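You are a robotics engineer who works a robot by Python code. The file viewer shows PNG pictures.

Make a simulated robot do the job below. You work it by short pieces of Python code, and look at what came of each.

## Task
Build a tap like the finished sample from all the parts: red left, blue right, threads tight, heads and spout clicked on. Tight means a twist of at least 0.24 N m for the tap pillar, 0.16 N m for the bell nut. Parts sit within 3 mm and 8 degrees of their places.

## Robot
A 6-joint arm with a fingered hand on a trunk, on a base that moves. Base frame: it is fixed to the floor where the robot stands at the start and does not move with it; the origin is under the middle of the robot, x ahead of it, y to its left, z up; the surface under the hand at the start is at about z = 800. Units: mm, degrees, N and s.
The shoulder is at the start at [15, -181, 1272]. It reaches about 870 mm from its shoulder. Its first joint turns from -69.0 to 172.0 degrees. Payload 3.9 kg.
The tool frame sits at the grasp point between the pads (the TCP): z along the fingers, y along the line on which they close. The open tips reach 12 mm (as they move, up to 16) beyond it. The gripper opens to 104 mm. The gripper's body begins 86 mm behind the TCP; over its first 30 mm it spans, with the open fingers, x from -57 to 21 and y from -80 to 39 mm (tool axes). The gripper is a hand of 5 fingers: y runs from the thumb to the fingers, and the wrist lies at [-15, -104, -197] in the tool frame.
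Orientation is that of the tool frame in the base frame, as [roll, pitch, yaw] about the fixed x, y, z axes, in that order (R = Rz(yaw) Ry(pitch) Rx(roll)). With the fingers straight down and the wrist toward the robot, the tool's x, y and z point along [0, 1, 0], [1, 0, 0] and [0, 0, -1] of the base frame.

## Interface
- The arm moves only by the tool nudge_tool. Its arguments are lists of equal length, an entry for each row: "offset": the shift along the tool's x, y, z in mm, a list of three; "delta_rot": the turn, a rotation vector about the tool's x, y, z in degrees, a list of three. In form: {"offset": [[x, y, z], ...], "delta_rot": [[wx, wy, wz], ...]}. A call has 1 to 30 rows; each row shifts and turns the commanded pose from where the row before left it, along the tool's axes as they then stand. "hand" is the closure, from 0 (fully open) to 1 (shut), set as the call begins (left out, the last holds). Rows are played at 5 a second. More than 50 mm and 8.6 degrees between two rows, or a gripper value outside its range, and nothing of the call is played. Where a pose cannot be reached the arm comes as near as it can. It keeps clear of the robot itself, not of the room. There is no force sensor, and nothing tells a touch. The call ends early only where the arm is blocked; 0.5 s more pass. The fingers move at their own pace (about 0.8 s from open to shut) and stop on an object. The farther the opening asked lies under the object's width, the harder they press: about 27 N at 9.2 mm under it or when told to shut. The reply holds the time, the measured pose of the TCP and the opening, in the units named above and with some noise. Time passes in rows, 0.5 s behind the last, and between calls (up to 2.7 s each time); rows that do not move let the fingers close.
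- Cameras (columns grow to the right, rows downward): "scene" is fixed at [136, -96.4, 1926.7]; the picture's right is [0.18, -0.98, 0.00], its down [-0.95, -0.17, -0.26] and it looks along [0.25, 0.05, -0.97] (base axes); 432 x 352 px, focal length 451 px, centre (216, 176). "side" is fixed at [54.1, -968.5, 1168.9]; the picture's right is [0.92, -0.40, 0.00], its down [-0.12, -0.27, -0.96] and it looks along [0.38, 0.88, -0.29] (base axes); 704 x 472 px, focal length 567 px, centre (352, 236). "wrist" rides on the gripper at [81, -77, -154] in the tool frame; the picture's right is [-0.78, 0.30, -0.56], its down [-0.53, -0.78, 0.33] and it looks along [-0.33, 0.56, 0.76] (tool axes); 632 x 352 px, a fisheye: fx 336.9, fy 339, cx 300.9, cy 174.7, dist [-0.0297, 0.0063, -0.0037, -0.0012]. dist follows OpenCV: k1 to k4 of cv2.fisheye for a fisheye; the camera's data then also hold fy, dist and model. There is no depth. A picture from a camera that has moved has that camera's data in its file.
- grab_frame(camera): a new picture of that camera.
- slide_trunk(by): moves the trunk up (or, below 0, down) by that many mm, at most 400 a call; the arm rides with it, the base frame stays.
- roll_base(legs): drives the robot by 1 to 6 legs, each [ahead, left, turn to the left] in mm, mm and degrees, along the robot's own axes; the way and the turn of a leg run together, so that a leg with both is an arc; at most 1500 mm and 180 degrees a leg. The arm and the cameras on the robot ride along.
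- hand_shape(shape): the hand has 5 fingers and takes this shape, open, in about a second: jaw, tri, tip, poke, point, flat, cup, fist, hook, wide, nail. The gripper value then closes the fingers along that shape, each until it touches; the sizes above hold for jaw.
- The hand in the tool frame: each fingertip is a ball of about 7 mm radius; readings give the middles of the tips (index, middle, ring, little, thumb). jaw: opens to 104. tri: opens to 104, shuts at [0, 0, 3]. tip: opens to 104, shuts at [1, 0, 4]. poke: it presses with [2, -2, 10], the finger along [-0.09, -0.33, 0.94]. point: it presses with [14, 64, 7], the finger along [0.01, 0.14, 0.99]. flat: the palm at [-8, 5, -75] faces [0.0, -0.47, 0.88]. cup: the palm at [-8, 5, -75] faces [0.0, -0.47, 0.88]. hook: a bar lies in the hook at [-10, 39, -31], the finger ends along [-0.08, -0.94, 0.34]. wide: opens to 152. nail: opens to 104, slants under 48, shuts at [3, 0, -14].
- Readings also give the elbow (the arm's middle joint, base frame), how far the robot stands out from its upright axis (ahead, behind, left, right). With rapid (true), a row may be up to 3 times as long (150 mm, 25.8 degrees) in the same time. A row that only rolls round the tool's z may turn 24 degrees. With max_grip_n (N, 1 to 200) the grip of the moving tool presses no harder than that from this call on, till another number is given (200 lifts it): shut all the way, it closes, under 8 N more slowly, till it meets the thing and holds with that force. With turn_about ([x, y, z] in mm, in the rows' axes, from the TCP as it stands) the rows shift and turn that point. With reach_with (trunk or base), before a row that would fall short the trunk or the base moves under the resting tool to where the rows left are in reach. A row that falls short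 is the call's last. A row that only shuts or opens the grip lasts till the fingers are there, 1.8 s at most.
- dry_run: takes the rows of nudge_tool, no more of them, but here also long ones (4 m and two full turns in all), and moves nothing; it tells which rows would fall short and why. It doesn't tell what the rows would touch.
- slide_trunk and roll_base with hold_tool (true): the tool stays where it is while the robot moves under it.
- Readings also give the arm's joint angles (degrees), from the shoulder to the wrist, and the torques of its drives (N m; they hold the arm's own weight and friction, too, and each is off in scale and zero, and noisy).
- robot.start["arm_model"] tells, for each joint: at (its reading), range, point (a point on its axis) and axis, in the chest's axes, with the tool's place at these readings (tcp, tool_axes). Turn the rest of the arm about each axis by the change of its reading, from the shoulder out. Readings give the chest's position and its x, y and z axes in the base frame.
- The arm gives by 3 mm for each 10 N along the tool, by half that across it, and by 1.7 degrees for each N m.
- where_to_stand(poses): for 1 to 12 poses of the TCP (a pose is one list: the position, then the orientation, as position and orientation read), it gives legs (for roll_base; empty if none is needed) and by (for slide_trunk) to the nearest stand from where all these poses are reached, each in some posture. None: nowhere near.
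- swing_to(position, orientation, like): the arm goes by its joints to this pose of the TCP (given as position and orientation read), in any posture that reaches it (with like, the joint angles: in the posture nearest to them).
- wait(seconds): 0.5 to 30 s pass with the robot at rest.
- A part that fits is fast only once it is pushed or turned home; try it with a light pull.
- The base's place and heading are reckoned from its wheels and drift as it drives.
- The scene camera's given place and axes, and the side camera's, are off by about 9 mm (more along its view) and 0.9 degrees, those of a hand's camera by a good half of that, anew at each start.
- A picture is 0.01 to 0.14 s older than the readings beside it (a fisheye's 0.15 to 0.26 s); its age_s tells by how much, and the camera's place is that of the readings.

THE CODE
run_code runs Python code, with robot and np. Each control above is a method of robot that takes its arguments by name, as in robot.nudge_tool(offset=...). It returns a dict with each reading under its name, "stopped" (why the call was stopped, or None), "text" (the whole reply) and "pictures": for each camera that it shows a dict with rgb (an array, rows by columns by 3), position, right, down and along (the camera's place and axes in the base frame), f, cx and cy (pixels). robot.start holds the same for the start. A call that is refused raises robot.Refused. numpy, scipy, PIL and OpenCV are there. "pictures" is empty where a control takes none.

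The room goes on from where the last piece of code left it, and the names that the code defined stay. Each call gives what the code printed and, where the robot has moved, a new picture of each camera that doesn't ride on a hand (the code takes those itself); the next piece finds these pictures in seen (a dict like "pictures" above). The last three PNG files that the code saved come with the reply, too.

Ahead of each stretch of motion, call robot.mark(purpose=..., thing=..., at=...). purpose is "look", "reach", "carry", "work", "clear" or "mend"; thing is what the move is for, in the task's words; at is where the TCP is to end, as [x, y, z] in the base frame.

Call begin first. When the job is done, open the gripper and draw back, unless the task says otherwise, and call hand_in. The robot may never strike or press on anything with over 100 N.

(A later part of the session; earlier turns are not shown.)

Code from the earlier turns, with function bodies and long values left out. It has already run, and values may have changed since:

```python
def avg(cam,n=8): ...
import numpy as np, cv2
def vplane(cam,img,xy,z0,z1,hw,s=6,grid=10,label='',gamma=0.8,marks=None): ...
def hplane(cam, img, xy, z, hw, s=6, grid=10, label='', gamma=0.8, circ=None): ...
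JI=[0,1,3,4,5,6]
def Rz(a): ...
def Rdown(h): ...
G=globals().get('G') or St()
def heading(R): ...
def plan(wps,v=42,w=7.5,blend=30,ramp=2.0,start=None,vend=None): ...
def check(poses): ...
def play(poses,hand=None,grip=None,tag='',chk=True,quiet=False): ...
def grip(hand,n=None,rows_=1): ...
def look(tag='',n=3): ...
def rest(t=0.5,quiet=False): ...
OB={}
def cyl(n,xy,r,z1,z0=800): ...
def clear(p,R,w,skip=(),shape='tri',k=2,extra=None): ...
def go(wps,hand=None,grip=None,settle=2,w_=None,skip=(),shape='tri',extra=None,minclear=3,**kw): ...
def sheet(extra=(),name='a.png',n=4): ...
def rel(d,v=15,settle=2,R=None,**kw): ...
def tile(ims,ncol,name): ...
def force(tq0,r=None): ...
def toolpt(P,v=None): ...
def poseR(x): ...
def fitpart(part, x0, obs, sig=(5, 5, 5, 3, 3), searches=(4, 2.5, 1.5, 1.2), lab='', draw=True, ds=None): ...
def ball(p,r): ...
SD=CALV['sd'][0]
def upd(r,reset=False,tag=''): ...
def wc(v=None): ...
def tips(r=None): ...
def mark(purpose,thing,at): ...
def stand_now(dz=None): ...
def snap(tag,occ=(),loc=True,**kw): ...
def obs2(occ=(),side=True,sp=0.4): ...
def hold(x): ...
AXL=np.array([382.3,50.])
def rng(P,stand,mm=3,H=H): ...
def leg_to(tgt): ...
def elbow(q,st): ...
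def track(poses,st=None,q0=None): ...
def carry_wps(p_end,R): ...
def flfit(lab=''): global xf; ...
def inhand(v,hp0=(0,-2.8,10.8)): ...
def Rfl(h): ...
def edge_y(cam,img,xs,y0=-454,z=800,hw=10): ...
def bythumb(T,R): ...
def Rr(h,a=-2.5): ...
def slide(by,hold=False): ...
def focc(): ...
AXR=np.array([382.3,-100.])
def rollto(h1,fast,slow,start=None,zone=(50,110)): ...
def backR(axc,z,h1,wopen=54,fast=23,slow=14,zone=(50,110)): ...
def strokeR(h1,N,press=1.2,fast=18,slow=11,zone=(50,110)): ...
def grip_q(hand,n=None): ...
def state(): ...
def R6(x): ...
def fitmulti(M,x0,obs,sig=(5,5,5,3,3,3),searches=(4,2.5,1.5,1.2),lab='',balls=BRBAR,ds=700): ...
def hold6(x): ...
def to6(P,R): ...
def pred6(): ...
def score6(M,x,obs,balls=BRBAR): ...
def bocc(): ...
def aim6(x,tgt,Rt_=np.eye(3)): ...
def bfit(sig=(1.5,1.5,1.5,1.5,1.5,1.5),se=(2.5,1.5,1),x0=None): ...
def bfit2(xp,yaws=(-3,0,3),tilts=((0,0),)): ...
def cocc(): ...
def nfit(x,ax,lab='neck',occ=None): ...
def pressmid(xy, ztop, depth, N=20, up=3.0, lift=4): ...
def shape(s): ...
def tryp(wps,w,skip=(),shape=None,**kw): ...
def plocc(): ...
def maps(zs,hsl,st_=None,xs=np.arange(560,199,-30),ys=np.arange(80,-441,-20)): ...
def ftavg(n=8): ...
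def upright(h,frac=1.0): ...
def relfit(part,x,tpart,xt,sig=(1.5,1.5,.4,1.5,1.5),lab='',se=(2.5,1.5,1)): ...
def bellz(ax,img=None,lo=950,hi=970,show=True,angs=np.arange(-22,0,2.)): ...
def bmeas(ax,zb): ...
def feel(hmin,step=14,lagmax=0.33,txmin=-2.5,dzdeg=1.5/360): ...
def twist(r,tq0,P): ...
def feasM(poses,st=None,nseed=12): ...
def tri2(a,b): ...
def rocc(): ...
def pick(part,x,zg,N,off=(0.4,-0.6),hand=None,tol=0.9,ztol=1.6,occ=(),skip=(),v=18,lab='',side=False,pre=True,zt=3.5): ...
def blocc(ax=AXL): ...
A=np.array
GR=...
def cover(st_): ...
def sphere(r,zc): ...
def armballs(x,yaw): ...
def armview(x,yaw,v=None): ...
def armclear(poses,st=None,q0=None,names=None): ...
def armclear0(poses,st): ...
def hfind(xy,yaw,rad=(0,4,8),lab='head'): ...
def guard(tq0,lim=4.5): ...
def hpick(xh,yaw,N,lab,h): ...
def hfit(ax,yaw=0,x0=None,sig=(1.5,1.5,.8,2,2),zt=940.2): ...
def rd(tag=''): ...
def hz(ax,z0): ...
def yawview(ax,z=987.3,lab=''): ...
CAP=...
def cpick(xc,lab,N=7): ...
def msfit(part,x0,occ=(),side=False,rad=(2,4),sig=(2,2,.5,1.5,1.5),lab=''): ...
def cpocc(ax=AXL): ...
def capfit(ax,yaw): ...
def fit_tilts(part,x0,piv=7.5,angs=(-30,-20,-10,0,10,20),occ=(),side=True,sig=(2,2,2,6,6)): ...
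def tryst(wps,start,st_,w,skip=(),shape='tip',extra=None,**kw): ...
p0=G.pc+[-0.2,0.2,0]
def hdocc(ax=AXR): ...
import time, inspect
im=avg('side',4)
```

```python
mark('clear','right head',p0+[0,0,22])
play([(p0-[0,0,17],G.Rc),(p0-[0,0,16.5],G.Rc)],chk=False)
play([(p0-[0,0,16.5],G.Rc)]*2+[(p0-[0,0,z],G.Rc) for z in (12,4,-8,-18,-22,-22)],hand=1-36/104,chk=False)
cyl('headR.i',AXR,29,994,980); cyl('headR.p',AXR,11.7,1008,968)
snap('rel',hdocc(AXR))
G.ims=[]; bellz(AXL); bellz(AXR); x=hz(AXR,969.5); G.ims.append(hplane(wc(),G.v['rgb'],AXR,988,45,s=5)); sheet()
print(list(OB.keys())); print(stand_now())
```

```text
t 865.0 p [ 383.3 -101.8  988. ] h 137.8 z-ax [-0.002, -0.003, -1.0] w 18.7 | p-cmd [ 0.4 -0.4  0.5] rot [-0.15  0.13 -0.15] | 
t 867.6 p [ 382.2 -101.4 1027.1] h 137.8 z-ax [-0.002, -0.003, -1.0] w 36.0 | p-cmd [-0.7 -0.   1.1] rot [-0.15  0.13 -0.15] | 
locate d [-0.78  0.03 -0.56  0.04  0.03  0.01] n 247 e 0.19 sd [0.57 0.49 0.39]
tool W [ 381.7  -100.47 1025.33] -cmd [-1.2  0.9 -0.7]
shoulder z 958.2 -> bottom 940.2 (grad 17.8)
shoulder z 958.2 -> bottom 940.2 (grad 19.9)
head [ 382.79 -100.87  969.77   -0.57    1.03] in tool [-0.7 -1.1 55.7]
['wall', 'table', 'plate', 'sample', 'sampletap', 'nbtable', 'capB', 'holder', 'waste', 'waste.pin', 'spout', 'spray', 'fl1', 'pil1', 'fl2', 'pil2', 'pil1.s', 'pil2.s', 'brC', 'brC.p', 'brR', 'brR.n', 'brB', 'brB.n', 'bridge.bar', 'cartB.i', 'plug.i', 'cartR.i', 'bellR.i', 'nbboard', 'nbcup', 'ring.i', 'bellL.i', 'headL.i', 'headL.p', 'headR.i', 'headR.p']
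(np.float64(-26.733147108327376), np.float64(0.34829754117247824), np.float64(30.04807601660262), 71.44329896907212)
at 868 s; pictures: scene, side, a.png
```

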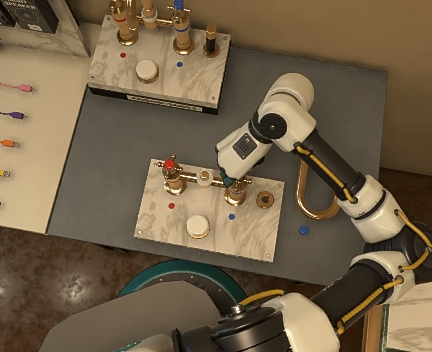

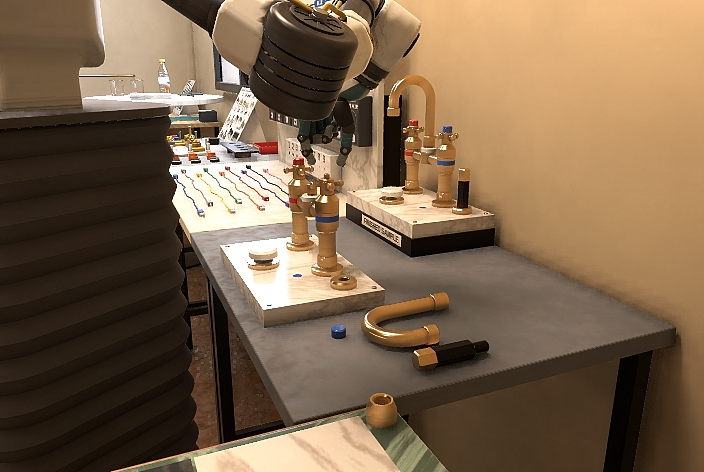

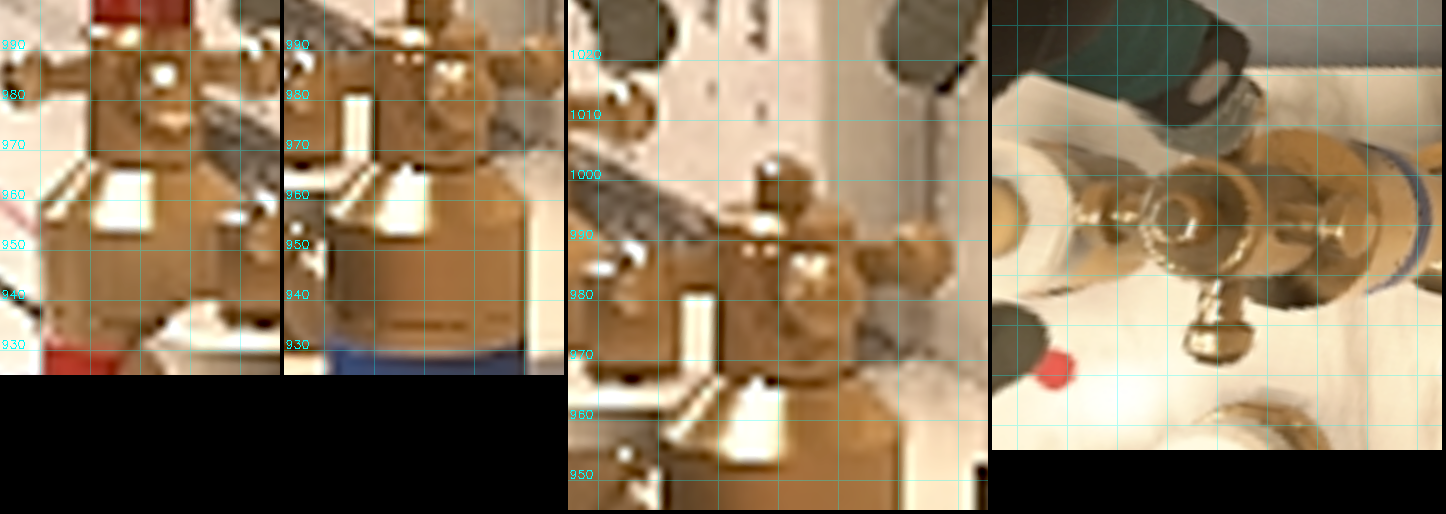

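```python
stE=(-30,0,10,71.4); stN=stand_now()
capB=np.array([329.7,-282,800.])
Hs=np.arange(-100,181,20)
for nm,st_ in [('now',stN),('E',stE),('20',(-28,0,20,71.4)),('0',(-30,0,0,71.4))]:
    print(nm)
    for lab,P in [('pick811',[329.7,-282,811]),('860',[329.7,-282,860]),('920',[329.7,-282,920]),('1000',[329.7,-282,1000]),('mid1030',[355,-190,1030]),('1030',[382.3,-100,1030]),('1007',[382.3,-100,1006])]:
        m,q=feasM([(np.array(P,float),Rdown(h)) for h in Hs],st_,nseed=5); print('  %8s'%lab,' '.join('%4d'%v for v in m))
print('          ',' '.join('%4d'%v for v in Hs))
```

```text
now
   pick811    5   17   17   20   15    8    2  -30  -25   -9   -2    6   14   19    5
       860  -30    8   20   17    5  -30  -30  -30  -30  -30  -30  -30   -6    7   10
       920  -30  -30    8  -30  -30  -30  -30  -30  -30  -30  -30  -30  -30  -30  -15
      1000  -30  -30  -30  -30  -30  -30  -30  -30  -30  -30  -30  -30  -30  -30  -30
   mid1030  -30  -30  -30  -30  -30  -30  -30  -30  -30  -30  -30  -30  -30  -30    0
      1030  -30  -30  -30   -7   -3  -30  -30  -30  -30  -30  -30   -2   13  -30  -30
      1007  -30  -30   -6   -7   -4    0  -30  -30  -30  -30  -30    4   11  -30  -30
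E
   pick811    5    3    4    7   13   20   30   33   31   32   27   11  -30  -30  -30
       860    5    3    4    8   15   22   23   24   20   23   29   10  -30  -30  -30
       920  -30    4    5   10   13   12   12  -30  -25    5   17   11  -30  -30  -30
      1000  -30  -30    5    6    1  -30  -30  -30  -30  -30   -6   14  -30  -30  -30
   mid1030  -30  -11  -14  -13   -6    2  -30    1    6   13   15  -30  -30  -30  -30
      1030  -30  -30  -30  -30  -30  -30  -10    3    4    2  -30  -30  -30  -30  -30
      1007  -30  -30  -30  -30  -30  -30  -10    3    8    4  -30  -30  -30  -30  -30
20
   pick811    8   10   11   14   20   24   16   10   13   13   19   26   12  -30  -30
       860    0   12   13   17   20   16    7  -30  -25  -14    2   14   15  -30  -30
       920  -30    1   14   11    9  -30  -30  -30  -30  -30  -30  -10    9    1  -30
      1000  -30  -30  -30  -30  -30  -30  -30  -30  -30  -30  -30  -30  -30    0  -30
   mid1030  -30  -30   -1    0  -30  -30  -30  -30  -30  -30  -30    0    5  -30  -30
      1030  -30  -30  -30  -30  -30   -8    2    0    3    9   16    1  -30  -30  -30
      1007  -30  -13  -30  -30  -17   -9    4    3    5   11   17    1  -30  -30  -30
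0
   pick811   -1   -3   -3    0    5   12   21   28   31   28   13    1  -30  -30  -30
       860   -2   -4   -4    0    5   14   24   29   34   25   10  -30  -30  -30  -30
       920   -3   -5   -5   -1    7   16   17   20   26   24    7  -30  -30  -30  -30
      1000  -30   -5   -5    0    8    6    7   11   17   24    5  -30  -30  -30  -30
   mid1030  -30  -30  -30  -30  -30   -9    4    9    9    2  -30  -30  -30  -30  -30
      1030  -30  -30  -30  -30  -30  -30  -30  -11  -30  -30  -30  -30  -30  -30  -30
      1007  -30  -30  -30  -30  -30  -30  -30  -11   -2  -30  -30  -30  -30  -30  -30
           -100  -80  -60  -40  -20    0   20   40   60   80  100  120  140  160  180
at 868 s; pictures: none, as the robot has not moved
```

```python
print(cover(stE)); print(cover((-30,0,10,70))); print(cover(stN))
for k,g in GR.items():
    print(k,len(g),[(np.round(p).tolist(),round(heading(R))) for p,R in g[0]])
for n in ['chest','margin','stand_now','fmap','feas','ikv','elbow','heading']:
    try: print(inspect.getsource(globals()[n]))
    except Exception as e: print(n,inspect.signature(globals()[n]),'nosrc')
print(robot.start['arm_model'])
```

```text
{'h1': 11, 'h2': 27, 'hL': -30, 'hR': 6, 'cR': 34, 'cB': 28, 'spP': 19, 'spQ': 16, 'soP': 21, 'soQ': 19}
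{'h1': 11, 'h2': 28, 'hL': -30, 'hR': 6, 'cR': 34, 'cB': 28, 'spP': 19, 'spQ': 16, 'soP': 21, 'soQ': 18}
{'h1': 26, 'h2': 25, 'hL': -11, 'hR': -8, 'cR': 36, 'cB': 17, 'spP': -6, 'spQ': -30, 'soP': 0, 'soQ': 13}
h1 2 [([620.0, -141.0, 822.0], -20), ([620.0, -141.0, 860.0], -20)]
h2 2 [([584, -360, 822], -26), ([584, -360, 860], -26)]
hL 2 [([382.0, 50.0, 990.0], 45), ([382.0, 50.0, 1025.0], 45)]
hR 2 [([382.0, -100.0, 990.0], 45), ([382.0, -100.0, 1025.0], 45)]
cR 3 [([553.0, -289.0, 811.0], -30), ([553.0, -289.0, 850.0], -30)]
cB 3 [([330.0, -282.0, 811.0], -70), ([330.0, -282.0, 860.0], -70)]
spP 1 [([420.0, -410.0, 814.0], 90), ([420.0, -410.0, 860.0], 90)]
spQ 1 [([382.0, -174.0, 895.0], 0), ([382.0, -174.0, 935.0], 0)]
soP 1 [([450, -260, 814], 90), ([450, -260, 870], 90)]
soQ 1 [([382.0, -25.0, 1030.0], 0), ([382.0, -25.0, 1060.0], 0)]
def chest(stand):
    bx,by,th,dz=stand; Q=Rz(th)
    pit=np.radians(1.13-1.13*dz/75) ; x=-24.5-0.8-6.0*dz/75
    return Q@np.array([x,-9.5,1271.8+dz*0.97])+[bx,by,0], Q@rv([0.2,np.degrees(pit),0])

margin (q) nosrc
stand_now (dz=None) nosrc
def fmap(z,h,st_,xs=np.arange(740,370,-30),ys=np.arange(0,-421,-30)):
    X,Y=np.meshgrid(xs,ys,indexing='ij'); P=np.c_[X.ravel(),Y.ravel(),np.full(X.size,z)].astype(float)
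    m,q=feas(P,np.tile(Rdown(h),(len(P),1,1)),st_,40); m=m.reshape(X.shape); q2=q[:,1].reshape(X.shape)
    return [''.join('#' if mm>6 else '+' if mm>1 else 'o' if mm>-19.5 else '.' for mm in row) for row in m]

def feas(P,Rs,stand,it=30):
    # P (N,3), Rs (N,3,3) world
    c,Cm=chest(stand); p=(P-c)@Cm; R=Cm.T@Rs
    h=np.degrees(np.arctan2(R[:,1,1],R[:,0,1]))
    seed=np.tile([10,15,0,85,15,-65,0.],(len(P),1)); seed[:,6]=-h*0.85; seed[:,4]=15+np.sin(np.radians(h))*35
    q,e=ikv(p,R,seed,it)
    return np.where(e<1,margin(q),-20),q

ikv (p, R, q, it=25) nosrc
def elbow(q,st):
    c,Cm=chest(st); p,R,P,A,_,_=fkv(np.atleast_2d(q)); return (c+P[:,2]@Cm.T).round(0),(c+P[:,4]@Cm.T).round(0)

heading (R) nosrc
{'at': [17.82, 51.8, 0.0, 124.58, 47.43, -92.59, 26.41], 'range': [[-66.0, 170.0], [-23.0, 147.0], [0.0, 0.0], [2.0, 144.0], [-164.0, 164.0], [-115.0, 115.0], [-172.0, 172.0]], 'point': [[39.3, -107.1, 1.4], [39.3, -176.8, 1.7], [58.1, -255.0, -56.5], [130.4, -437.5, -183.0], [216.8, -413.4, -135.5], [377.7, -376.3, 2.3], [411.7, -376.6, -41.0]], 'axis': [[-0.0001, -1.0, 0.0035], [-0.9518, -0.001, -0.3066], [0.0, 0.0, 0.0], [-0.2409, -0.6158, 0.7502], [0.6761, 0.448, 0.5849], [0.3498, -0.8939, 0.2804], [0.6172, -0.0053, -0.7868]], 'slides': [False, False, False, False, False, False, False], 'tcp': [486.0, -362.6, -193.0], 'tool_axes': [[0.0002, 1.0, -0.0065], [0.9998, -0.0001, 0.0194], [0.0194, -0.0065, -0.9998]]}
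at 868 s; pictures: none, as the robot has not moved
```

```python
import itertools
def capposes(h): return [(np.array(P,float),Rdown(h)) for P in [[329.7,-282,811],[329.7,-282,870],[335,-270,950],[350,-200,1030],[382.3,-100,1030],[382.3,-100,1006]]]
other={k:GR[k][0] for k in ['spP','spQ','soP','soQ']}
Hc=[40,60,80,100,120]
allp2=[p for h in Hc for p in capposes(h)]+[p for k in other for p in other[k]]
res=[]
t0=time.time()
for x,y,h in itertools.product([-110,-70,-30],[-30,20,70],[0,10,20,30]):
    m,q=feasM(allp2,(x,y,h,71.4),nseed=4); mc=m[:6*len(Hc)].reshape(len(Hc),6).min(1); mo=m[6*len(Hc):].reshape(4,2).min(1)
    res.append((min(mc.max(),mo.min()),(x,y,h),mc.round(),mo.round()))
res.sort(key=lambda e:-e[0])
for r_ in res[:14]: print(r_)
print(time.time()-t0)
```

```text
(np.float64(1.6486166998572855), (-70, -30, 10), array([ -1.,   4., -30., -30., -30.]), array([ 2., 28., 19., 15.]))
(np.float64(-0.010617424479903548), (-30, -30, 10), array([ -7.,  -0., -30., -30., -30.]), array([23., 22., 20., 13.]))
(np.float64(-8.376803955513509), (-70, -30, 20), array([-30., -30., -30.,  -8., -30.]), array([21.,  1., 30., 10.]))
(np.float64(-12.518587779947225), (-30, 20, 10), array([-30., -30., -13., -30., -30.]), array([ 7., 13., 21., 18.]))
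(np.float64(-30.0), (-110, -30, 0), array([ -9.,  -1., -30., -30., -30.]), array([-30.,  28., -30.,   5.]))
(np.float64(-30.0), (-110, -30, 10), array([  4.,   7.,   2., -30., -30.]), array([-30.,  33.,  -6.,  17.]))
(np.float64(-30.0), (-110, -30, 20), array([-30., -30.,  -7.,   4., -30.]), array([-30.,   8.,  24.,  13.]))
(np.float64(-30.0), (-110, -30, 30), array([-30., -30., -30., -30., -30.]), array([  9., -30.,  22., -30.]))
(np.float64(-30.0), (-110, 20, 0), array([  2.,   5., -30., -30., -30.]), array([-30.,  18., -30.,  15.]))
(np.float64(-30.0), (-110, 20, 10), array([ 13.,  11.,   5., -30., -30.]), array([-30.,  26., -30.,  26.]))
(np.float64(-30.0), (-110, 20, 20), array([-30., -30., -30.,   1., -30.]), array([-30.,   3.,  12.,   4.]))
(np.float64(-30.0), (-110, 20, 30), array([-30., -30., -30., -30., -30.]), array([-30., -30.,  18.,   4.]))
(np.float64(-30.0), (-110, 70, 0), array([ 11.,   7., -30., -30., -30.]), array([-30., -30., -30.,  25.]))
(np.float64(-30.0), (-110, 70, 10), array([ -2.,   8.,  10., -30., -30.]), array([-30.,  13., -30.,  22.]))
13.109050512313843
at 868 s; pictures: none, as the robot has not moved
```

```python
maps([830,860,900,960,1030],[130,145,160],stN,xs=np.arange(510,299,-30),ys=np.arange(-80,-341,-20))
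print()
maps([830,860,900,960,1030],[80,100,120],(-28,0,15,71.4),xs=np.arange(510,299,-30),ys=np.arange(-80,-341,-20))
```

```text
z 830 h130           h145           h160          
  510 ############o. ++++++++++#o.. ++ooooo++++...
  480 ############## +++++++++++### ..........oo++
  450 ############## ++++++######## .........o++++
  420 ############## +++########### .......o++++##
  390 ############## ++############ .....o+++#####
  360 ############++ +############# ....o++#######
  330 ##########+ooo +###########++ ...o+#########
  300 #########+oooo ##########++oo ...++#######++
z 860 h130           h145           h160          
  510 ############## oooooo+++++++o ............oo
  480 ############## .ooo++++++++++ ..............
  450 ############## .o+++++####### ...........o++
  420 ############## o+++########## .......o++++##
  390 ###########+++ +++########### ......++######
  360 #########+oooo ++#########++o ....o+#######+
  330 #######+ooo... +########+oooo ...o+######+oo
  300 ######+oo..... +#######+oo... ...+######oo..
z 900 h130           h145           h160          
  510 +++########### .............. ..............
  480 +############# ......o+++++++ ..............
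  450 ############## ...o+++####### ...........o++
  420 #########++ooo .o++#########+ .......o++####
  390 #######+oooo.. .++######++ooo .....o+#####+o
  360 ######oo...... ++######ooo... ....++###+ooo.
  330 #####oo....... +#####+oo..... ...+####+o....
  300 ####o......... +####+o....... ...+###+o.....
z 960 h130           h145           h160          
  510 o+++++#######+ .............. ..............
  480 ++#########+++ .......o++++++ ..............
  450 +#######+ooooo ....++####++oo ..........o+++
  420 ######ooo..... ..++####+ooo.. .......++#+ooo
  390 ####+o........ .+####+oo..... .....+##+oo...
  360 ###+o......... +####oo....... ...o##+o......
  330 ##+........... ####o......... ..o##+o.......
  300 ##o........... ###o.......... ..+#+o........
z 1030 h130           h145           h160          
  510 ...o++++###+++ .............. ..............
  480 .++####+oooooo ........++++oo ..............
  450 +####+oo...... ....++#+ooo... .........ooooo
  420 ###+o......... ..+##+oo...... ......++oo....
  390 ##+o.......... o+##oo........ ....++oo......
  360 #+............ +##o.......... ...#+o........
  330 +o............ ##o........... .o#+o.........
  300 o............. ++............ .##o..........

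z 830 h80            h100           h120          
  510 ############## ###########+.. #######o......
  480 ############## ############## ############o.
  450 ############## ############## ##############
  420 ############## ############## ##############
  390 ############## ############## ##############
  360 ############## ############## +#############
  330 ############## ############## ++############
  300 ############++ ############## +#############
z 860 h80            h100           h120          
  510 ############## #############+ ##########o...
  480 ############## ############## #####++++#####
  450 ############## ############## ++++++++++###+
  420 ############## ############## ++++++########
  390 ############## ############## +++++#########
  360 ############## ############## ++++##########
  330 ###########++o ############## +++###########
  300 ##########oooo ############+o o++###########
z 900 h80            h100           h120          
  510 ############## ############## +++++++++++++.
  480 ############## ############## ++++++++++++++
  450 ############## ############## .oooo+++++++++
  420 ############## ############## ...o++++++####
  390 #############+ ############## ..o++++#######
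  360 ##########+ooo ############## ..o++#########
  330 ########+o.... ##########++oo ..++##########
  300 #######+...... #########oo... ..+########++o
z 960 h80            h100           h120          
  510 ############## ############## ..............
  480 ############## ++############ ..............
  450 ############## ++############ ...........o..
  420 ###########+oo +############# ......o+++++++
  390 ########+oo... +###########+o ....o++#######
  360 #######o...... +########+ooo. ...o+########+
  330 ######........ +######+o..... ...+######+ooo
  300 +++++......... +#####o....... ..+#####oo....
z 1030 h80            h100           h120          
  510 ############## ..oo++++++++++ ..............
  480 ############## ..o++++####### ..............
  450 ##########++oo .o++########## ..............
  420 ########oo.... .++########++o ........++++++
  390 ######o....... .+######+ooo.. .....++#####++
  360 #####......... o#####+o...... ...o+####+ooo.
  330 ++++.......... +####o........ ..o+###+o.....
  300 .............. ++++o......... ..+###o.......
at 868 s; pictures: none, as the robot has not moved
```

```python
Hc=[60,70,80,90,100]
cp=[(np.array(P,float),Rdown(h)) for h in Hc for P in [[382.3,-100,1028],[382.3,-100,1006]]]
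pk=[(np.array(P,float),Rdown(95)) for P in [[329.7,-282,811],[329.7,-282,870]]]
allp2=cp+pk+[p for k in other for p in other[k]]
for x,y,h in itertools.product([-27,-50],[0,-20],[10,12,14,16]):
    m,q=feasM(allp2,(x,y,h,71.4),nseed=5); mc=m[:10].reshape(5,2).min(1); mo=m[10:].reshape(5,2).min(1)
    print((x,y,h),mc.round(),mo.round())
m,q=feasM(allp2,(-27,0,13,71.4),nseed=5); print(q[:,JI].round(0))
```

```text
(-27, 0, 10) [  5.   4.   2. -30. -30.] [26. 20. 16. 21. 18.]
(-27, 0, 12) [  8.   8.   6.   3. -30.] [21. 23. 10. 23. 17.]
(-27, 0, 14) [ 8. 10. 11.  7.  2.] [15. 23.  5. 26. 13.]
(-27, 0, 16) [ 6.  9. 12. 13.  7.] [  9.  19. -30.  30.   8.]
(-27, -20, 10) [  2.   0. -30. -30. -30.] [29. 23. 19. 20. 16.]
(-27, -20, 12) [  4.   3.   1. -30. -30.] [25. 26. 14. 23. 17.]
(-27, -20, 14) [  7.   7.   5.   2. -30.] [19. 23.  8. 26. 16.]
(-27, -20, 16) [ 7.  9. 10.  7.  2.] [14. 20.  2. 29. 14.]
(-50, 0, 10) [  6.   5.   2. -30. -30.] [29.  1. 20. 20. 22.]
(-50, 0, 12) [  9.   8.   6.   2. -30.] [25.  8. 15. 22. 20.]
(-50, 0, 14) [13. 12. 10.  6.  0.] [20. 13.  9. 24. 15.]
(-50, 0, 16) [11. 14. 15. 10.  5.] [15. 16.  4. 27. 10.]
(-50, -20, 10) [  3.   2. -30. -30. -30.] [29. 15. 23. 20. 16.]
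(-50, -20, 12) [  5.   4.   2. -30. -30.] [29. 19. 18. 21. 19.]
(-50, -20, 14) [  8.   7.   5.   2. -30.] [24. 22. 12. 24. 19.]
(-50, -20, 16) [11. 11.  9.  6.  1.] [19. 24.  7. 26. 16.]
[[   6.   16.  135.   43. -105.  -20.]
 [   3.   15.  133.   40. -102.  -23.]
 [   8.   20.  133.   52. -105.  -25.]
 [   5.   19.  131.   49. -102.  -29.]
 [  10.   22.  130.   60. -106.  -32.]
 [   8.   21.  128.   57. -105.  -36.]
 [  13.   23.  126.   65. -110.  -39.]
 [  11.   21.  125.   62. -109.  -43.]
 [   0.    0.    0.    0.    0.    0.]
 [  14.   20.  121.   66. -114.  -51.]
 [ -13.   44.   97.   81.  -76.  -84.]
 [ -18.   57.  108.   90.  -70.  -76.]
 [  17.   44.   53.   79.  -89. -106.]
 [  11.   50.   66.   86.  -89.  -98.]
 [ -14.   38.   75.  151.  -54.  -31.]
 [ -18.   44.   85.  156.  -48.  -30.]
 [  14.   31.   73.   67.  -87.  -87.]
 [  12.   36.   85.   72.  -90.  -78.]
 [ -20.   25.  122.   96.  -28.   20.]
 [ -20.   26.  127.   87.  -28.   31.]]
at 868 s; pictures: none, as the robot has not moved
```

```python
st12=(-27,0,12,71.4)
# preview: hand and arm during the turn, then the way down
def swung(p,R,dh):
    b=np.array([stN[0],stN[1],0]); return b+Rz(dh)@(p-b), Rz(dh)@R
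for dh in (0,-3,-6,-12,-18):
    p_,R_=swung(G.pc,G.Rc,dh); print(dh,p_.round(),clear(p_,R_,36,(),'tip'),armclear([(p_,R_)],(stN[0],stN[1],stN[2]+dh,71.4),G.r['joint angles']))
s0=swung(G.pc,G.Rc,-18)
P=plan([(A([345,-262,955]),Rdown(108)),(A([330,-282,880]),Rdown(92)),(A([329.7,-282,845]),Rdown(90))],start=s0)
t=track(P,st12,G.r['joint angles']); print(t[:,7].round(),t[:,6].max(),min(armclear(P,st12,G.r['joint angles'])))
for h in (80,90,100): print(h,clear(A([329.7,-282,811]),Rdown(h),30,('capB','table'),'tip'))
```

```text
0 [ 383. -101. 1026.] [(11.2, 'headR.p'), (20.5, 'headR.i')] [(164, 'headR.p', 16)]
-3 [ 377. -123. 1026.] [(11.6, 'headR.p'), (20.5, 'headR.i')] [(172, 'headR.p', 16)]
-6 [ 370. -144. 1026.] [(22.4, 'headR.i'), (23.5, 'headR.p')] [(180, 'headR.p', 16)]
-12 [ 353. -184. 1026.] [(49.4, 'headR.i'), (53.4, 'headR.p')] [(201, 'headR.p', 16)]
-18 [ 331. -223. 1026.] [(80.4, 'headR.i'), (84.0, 'headR.p')] [(226, 'headR.i', 16)]
[17. 16. 15. 15. 17. 22. 25.] 0.030023092317901092 (160, 'spray', 25)
80 [(11.7, 'plate'), (13.0, 'spout')]
90 [(11.2, 'plate'), (14.9, 'spout')]
100 [(12.0, 'plate'), (16.0, 'spout')]
at 868 s; pictures: none, as the robot has not moved
```

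```python
mark('reach','blue cap',A([331,-223,1026]))
r=robot.roll_base(legs=[leg_to((stN[0],stN[1],12))]); upd(r,True); rest(0.5,True)
print(r['stopped'],stand_now(),G.Ta,G.Tt)
snap('E',[ball([AXR[0],AXR[1],987],32),ball([AXL[0],AXL[1],987],32)],newT=True)
print(G.Ta,G.Tt,G.pc,G.p)
G.ims.append(G.v['rgb']); G.ims.append(hplane(wc(),G.v['rgb'],(381.7,-173.6),842,40,s=4)); G.ims.append(hplane(wc(),G.v['rgb'],capB[:2],812,40,s=4)); sheet(n=2)
```

```text
None (np.float64(-26.679110359099774), np.float64(2.050378629056635), np.float64(11.548076016602623), 71.54639175257742) 1.5480760166026233 [ 3.54  1.77 -0.63]
locate d [-0.58  0.78 -0.25  0.02  0.   -0.13] n 206 e 0.19 sd [1.02 0.57 0.78]
T 1.42 [ 3.7  3.2 -0.6]
tool W [ 327.35 -227.55 1026.18] -cmd [ 1.8 -0.9 -0.2]
1.4168523547661576 [ 3.72  3.22 -0.63] [ 325.51 -226.69 1026.37] [ 326.52 -227.07 1026.37]
at 869 s; pictures: scene, side, a.png
```

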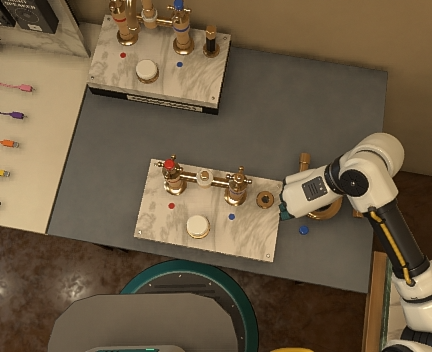

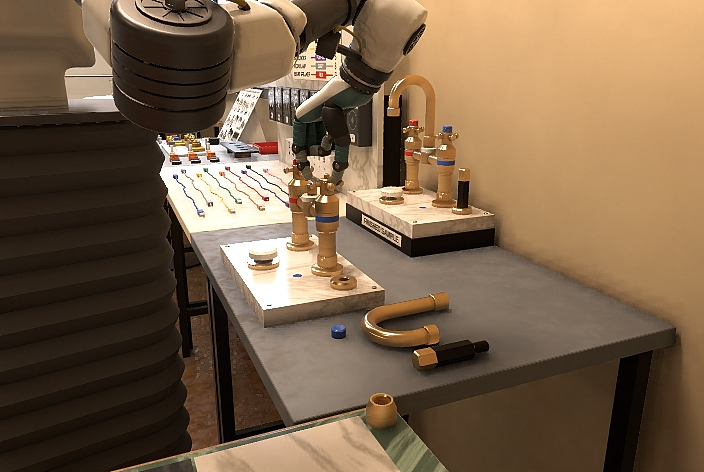

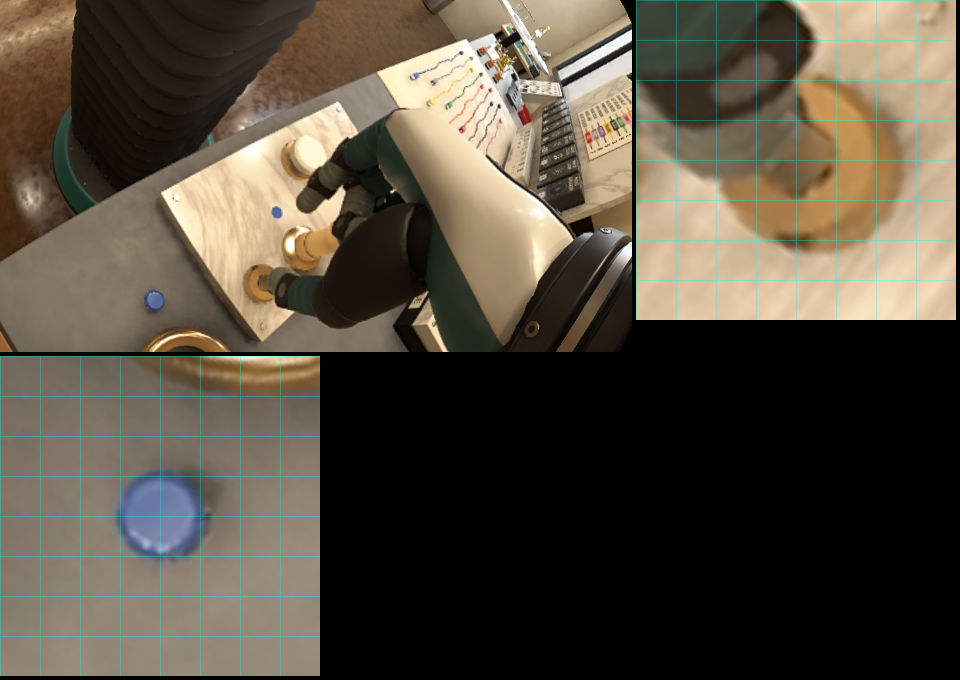

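```python
mark('reach','blue cap',A([329.7,-282,811]))
wps=[(A([342,-262,955]),Rdown(106)),(A([330,-282,880]),Rdown(91)),(A([329.7,-282,836]),Rdown(90))]
P=tryp(wps,32,(),'tip'); print(min(armclear(P)))
go(wps,hand=1-32/104,shape='tip',settle=3)
snap('capB'); xc=msfit(CAP,np.r_[329.7,-282,800,0,0],side=False,sig=(3,3,.4,.2,.2),lab='capB'); print(toolpt(xc[:3]+[0,0,7.4])); sheet()
```

```text
7 q2 [61. 61. 61. 60. 56. 50. 48.] 
margin [14. 14. 14. 15. 19. 25. 27.] err 0.0
[(16.3, 'capB'), (22.5, 'plate'), (24.5, 'table')]
(151, 'spray', 27)
clear [(16.3, 'capB'), (22.5, 'plate'), (24.5, 'table')] 7
t 871.5 p [ 329.7 -283.3  836.3] h 90.1 z-ax [0.002, 0.0, -1.0] w 31.0 | p-cmd [ 0.  -1.3  0.3] rot [ 0.   -0.1   0.12] | 
locate d [-0.68 -1.08 -0.08 -0.01 -0.   -0.03] n 95 e 0.19 sd [0.41 0.44 0.62]
tool W [ 330.25 -284.28  836.49] -cmd [ 0.5 -2.3  0.5]
score 0.55
capB pose [ 330.17 -282.29  800.01   -0.02    0.02] sd [0.24 0.24 0.39 0.2  0.2 ] n [92]
[ 0.14  1.97 29.07]
at 872 s; pictures: scene, side, a.png
```

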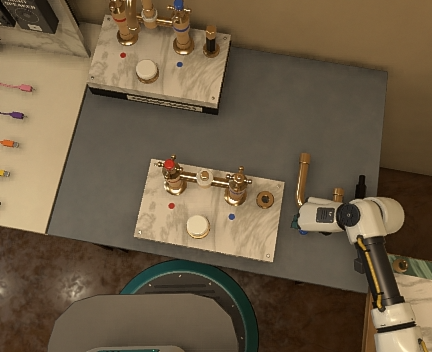

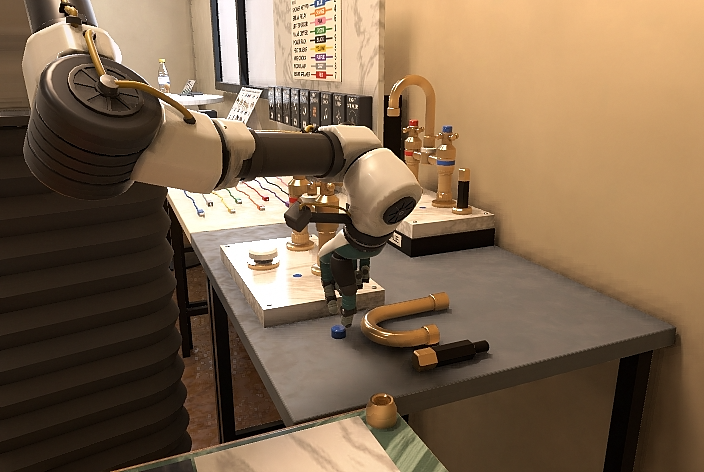

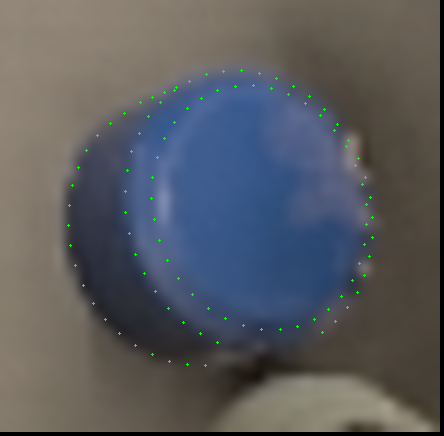

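```python
tq0=np.array(G.r['joint torques']); tg=np.array([0.3,-0.5,3.5])
w=G.Rc@(toolpt(xc[:3]+[0,0,9.3])-tg); print(w)
go([(G.pc+w*[1,1,0.4],G.Rc),(G.pc+w,G.Rc)],hand=1-31/104,skip=('capB','table'),v=16,blend=6,settle=2,shape='tip',minclear=0)
guard(tq0)
snap('capB',loc=False); xc=msfit(CAP,np.r_[xc[:2],800,0,0],sig=(3,3,.4,.2,.2),lab='capB'); d=toolpt(xc[:3]+[0,0,8])-tg; print('off',d.round(1),'tips z',tips()[[0,4],2].round(1),'F',force(tq0).round(1),G.r['fingertips'][::4])
G.ims.append(vplane(SD,G.sd['rgb'],xc[:2],790,850,35,s=6)); sheet()
```

```text
[  0.16   2.47 -23.67]
clear [(9.4, 'plate'), (16.9, 'spout'), (47.8, 'holder')] 4
t 872.8 p [ 331.1 -279.2  813.9] h 90.1 z-ax [0.002, 0.002, -1.0] w 31.0 | p-cmd [1.2 0.4 1.5] rot [ 0.1  -0.1   0.12] | 
tool W [ 331.84 -278.15  812.85] -cmd [2.  1.4 0.5]
score 0.54
capB pose [ 331.01 -280.2   799.96   -0.01    0.02] sd [0.24 0.24 0.38 0.2  0.2 ] n [94]
off [ 0.6 -1.6  1.4] tips z [809.6 809.5] F [ 0.2 -0.2  0.5] [[-0.6, 21.9, 3.3], [0.1, -23.6, 3.3]]
at 873 s; pictures: scene, side, a.png
```

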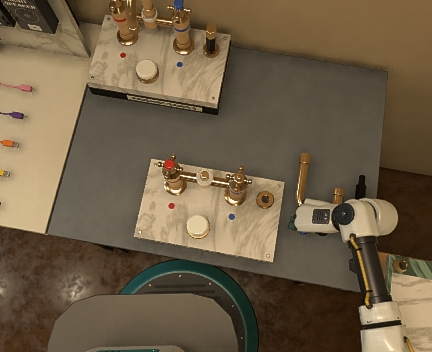

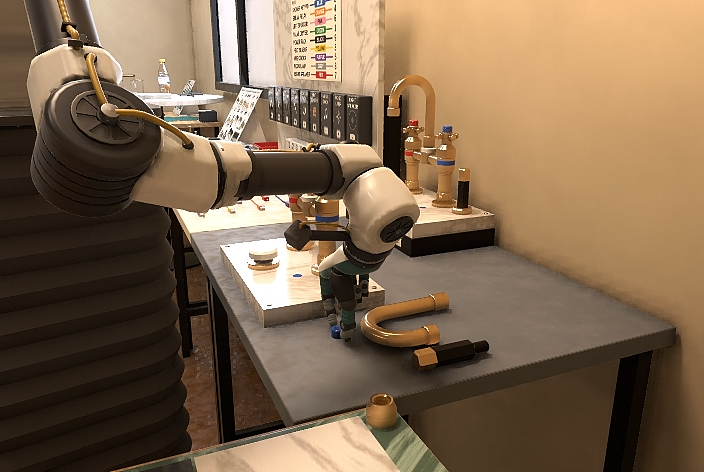

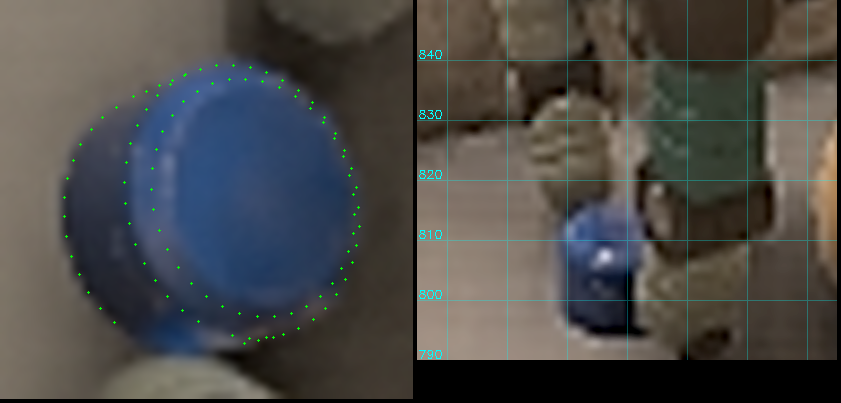

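```python
print(CAP.prof if hasattr(CAP,'prof') else vars(CAP).keys())
p1=G.pc+G.Rc@np.array([0.4,-0.6,0.5])
play([(p1,G.Rc)]*2,chk=False); print('tips z',tips()[[0,4],2].round(1),force(tq0).round(1))
grip(1.0,7); print(G.r['fingertips'][::4])
snap('capB',loc=False); xc=fitpart(CAP,xc,obs2((),False),sig=(2,2,.6,2,2),searches=(3,2,1.5,1),lab='capB'); hold(xc); print(((tips()[[0,4]]-xc[:3])@poseR(xc)).round(1)); sheet()
```

```text
[[ 5.7  0. ]
 [10.5  0. ]
 [11.1  0.6]
 [11.1 10.5]
 [ 9.6 12. ]
 [ 0.  12. ]
 [ 0.   8. ]
 [ 5.7  8. ]]
t 873.3 p [ 330.4 -279.3  812.4] h 90.1 z-ax [0.002, 0.0, -1.0] w 31.0 | p-cmd [0.9 0.8 0.5] rot [ 0.   -0.1   0.12] | 
tips z [809.6 809.5] [-0.  -0.4  0.8]
t 874.5 p [ 330.4 -279.4  812.4] h 90.1 z-ax [0.002, 0.0, -1.0] w 17.6 | p-cmd [0.9 0.7 0.5] rot [ 0.   -0.1   0.12] | 
[[0.9, 15.6, 3.7], [0.0, -16.6, 3.5]]
tool W [ 330.99 -280.24  812.7 ] -cmd [ 1.5 -0.1  0.9]
capB pose [ 330.75 -280.6   799.92   -0.62    0.46] sd [0.37 0.41 0.56 1.62 1.27] n [75]
in hand [ 0.24 -0.35 12.78] [-0.01  0.01 -1.  ]
[[ -0.8  15.9   9.2]
 [  0.2 -16.3   9.1]]
at 874 s; pictures: scene, side, a.png
```

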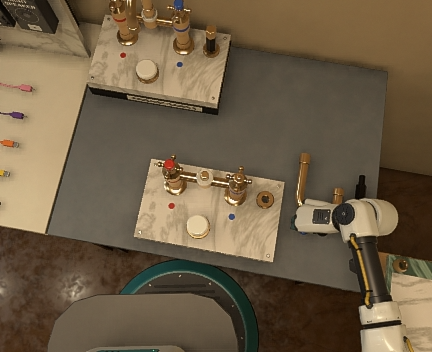

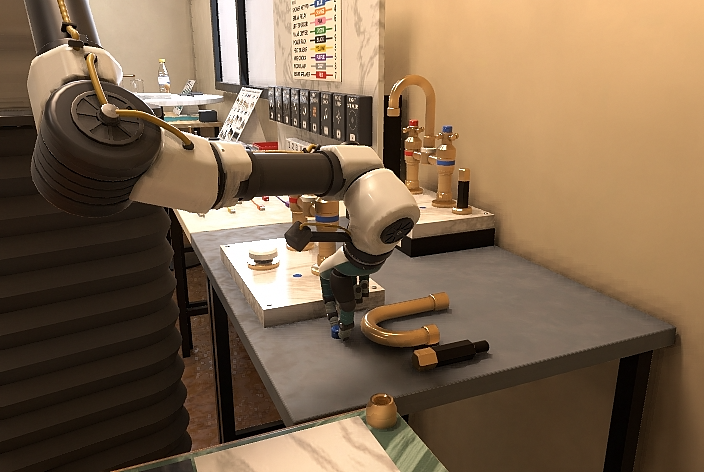

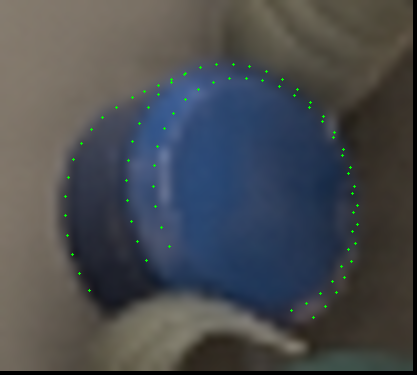

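```python
OB.pop('capB',None)
Rp=Rdown(68); hp=np.array(G.hp); print(hp)
pp=np.r_[382.5,-100.4,1002.8+5]-Rp@hp; print(pp)
wps=[(G.pc+[0,0,30],G.Rc),(A([372,-258,935]),Rdown(92)),(A([415,-195,1040]),Rdown(85)),(A([392,-122,1038]),Rdown(71)),(pp+[0,0,8],Rp),(pp,Rp)]
P=tryp(wps,18,('table',),'tip',v=34); print(min(armclear(P)))
```

```text
(x, tgt, tilt=1.0, yaw=0)
[ 0.24 -0.35 12.78]
[ 382.85 -100.16 1020.58]
13 q2 [45. 49. 52. 53. 54. 54. 52. 50. 45. 38. 27. 17. 16.] 
margin [30. 26. 23. 22. 21. 21. 23. 25. 22. 18. 13.  9.  9.] err 0.0
[(2.4, 'headR.p'), (13.3, 'plate'), (15.1, 'headR.i')]
(136, 'spray', 30)
at 874 s; pictures: none, as the robot has not moved
```

```python
mark('carry','blue cap',pp-[0,0,12])
P=plan(wps,v=32,blend=22)
print([ (round(p[2]-12.8-996,1), round(np.hypot(*(p[:2]-AXR)),1)) for p,R in P][-6:])
print(check(P)); play(P+[P[-1]]*3,chk=False)
snap('cap',cpocc(AXR)); xw,tw=capfit(AXR,1); G.ims.append(vplane(SD,G.sd['rgb'],AXR,965,1040,35,s=6)); sheet()
```

```text
[(np.float64(15.9), np.float64(107.3)), (np.float64(30.5), np.float64(83.4)), (np.float64(30.0), np.float64(52.9)), (np.float64(27.7), np.float64(22.5)), (np.float64(19.2), np.float64(1.4)), (np.float64(11.8), np.float64(0.6))]
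None
t 878.0 p [ 383.5 -100.7 1020.5] h 67.9 z-ax [0.001, -0.002, -1.0] w 16.1 | p-cmd [ 0.7 -0.6 -0.1] rot [-0.13 -0.06 -0.08] | 
locate d [ 0.17 -0.81  0.54 -0.04  0.01  0.02] n 193 e 0.19 sd [0.55 0.5  0.41]
tool W [ 384.02 -101.67 1020.67] -cmd [ 1.2 -1.5  0.1]
both [ 382.82 -101.81 1008.57   -0.5     2.48] 
wrist: part [ 383.05 -101.85 1008.54   -0.7     1.79] tgt [ 382.52 -100.57  969.8     0.01    0.06] d [-0.52  1.28]  | across: wrist -0.94 side 0.14 side z 1008.80 [[0.9, 15.6, 3.7], [0.6, -16.6, 2.7]]
at 878 s; pictures: scene, side, a.png
```

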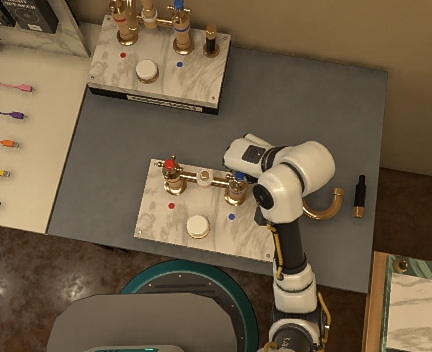

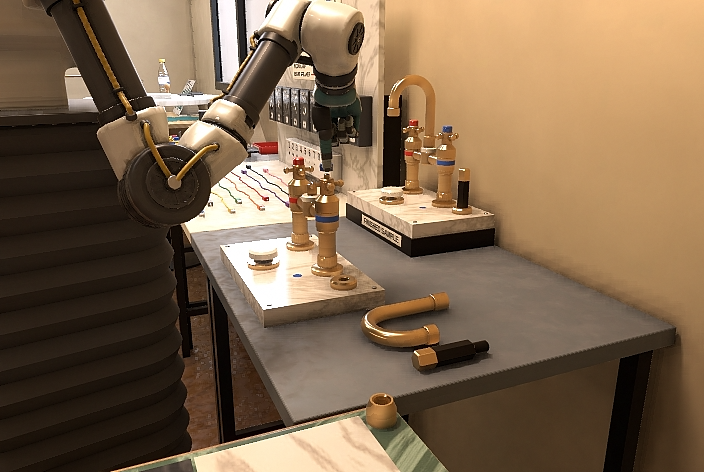

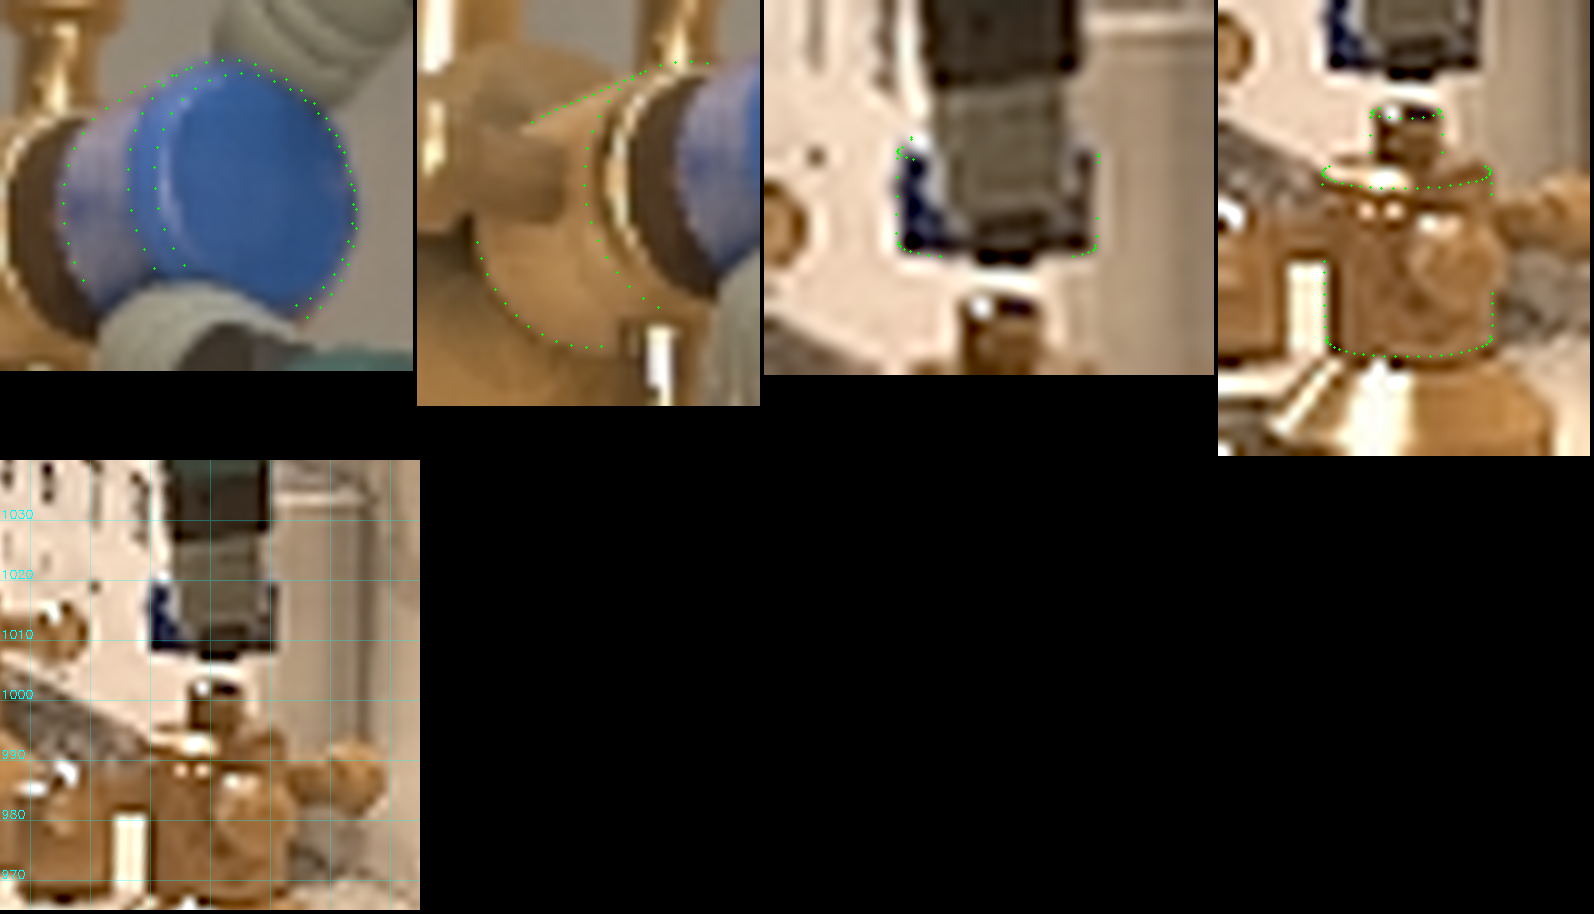

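```python
u=(np.r_[AXR,0]-SD.pos)[:2]; u/=np.linalg.norm(u); rt=np.array([u[1],-u[0]])
hold(xw); tq0=np.array(G.r['joint torques'])
rel(np.r_[u*0.7-rt*0.1,-4.2],settle=3)
snap('cap',cpocc(AXR)); xw,tw=capfit(AXR,1); print('along',(tw[:2]-xw[:2])@u, force(tq0).round(1)); G.ims.append(vplane(SD,G.sd['rgb'],AXR,965,1040,35,s=6)); sheet()
```

```text
in hand [ 0.86 -0.49 12.14] [-0.03  0.02 -1.  ]
t 879.1 p [ 384.2 -100.1 1017.9] h 67.9 z-ax [0.001, -0.002, -1.0] w 14.5 | p-cmd [ 1.2 -0.6  1.5] rot [-0.13 -0.06 -0.08] | 
locate d [ 0.21 -0.93 -0.1  -0.09 -0.02  0.1 ] n 184 e 0.16 sd [0.55 0.51 0.43]
tool W [ 384.52 -100.84 1016.4 ] -cmd [ 1.5 -1.4  0. ]
both [ 382.71 -100.92 1004.09   -0.34    3.03] 
wrist: part [ 382.88 -101.01 1004.06   -0.63    2.46] tgt [ 383.07 -100.35  969.8    -0.01    0.05] d [0.19 0.65]  | across: wrist -0.05 side 0.13 side z 1003.89 [[0.9, 15.6, 3.7], [1.1, -17.0, 2.8]]
along 0.6803721453460214 [-0.8 -0.8  1.3]
at 879 s; pictures: scene, side, a.png
```

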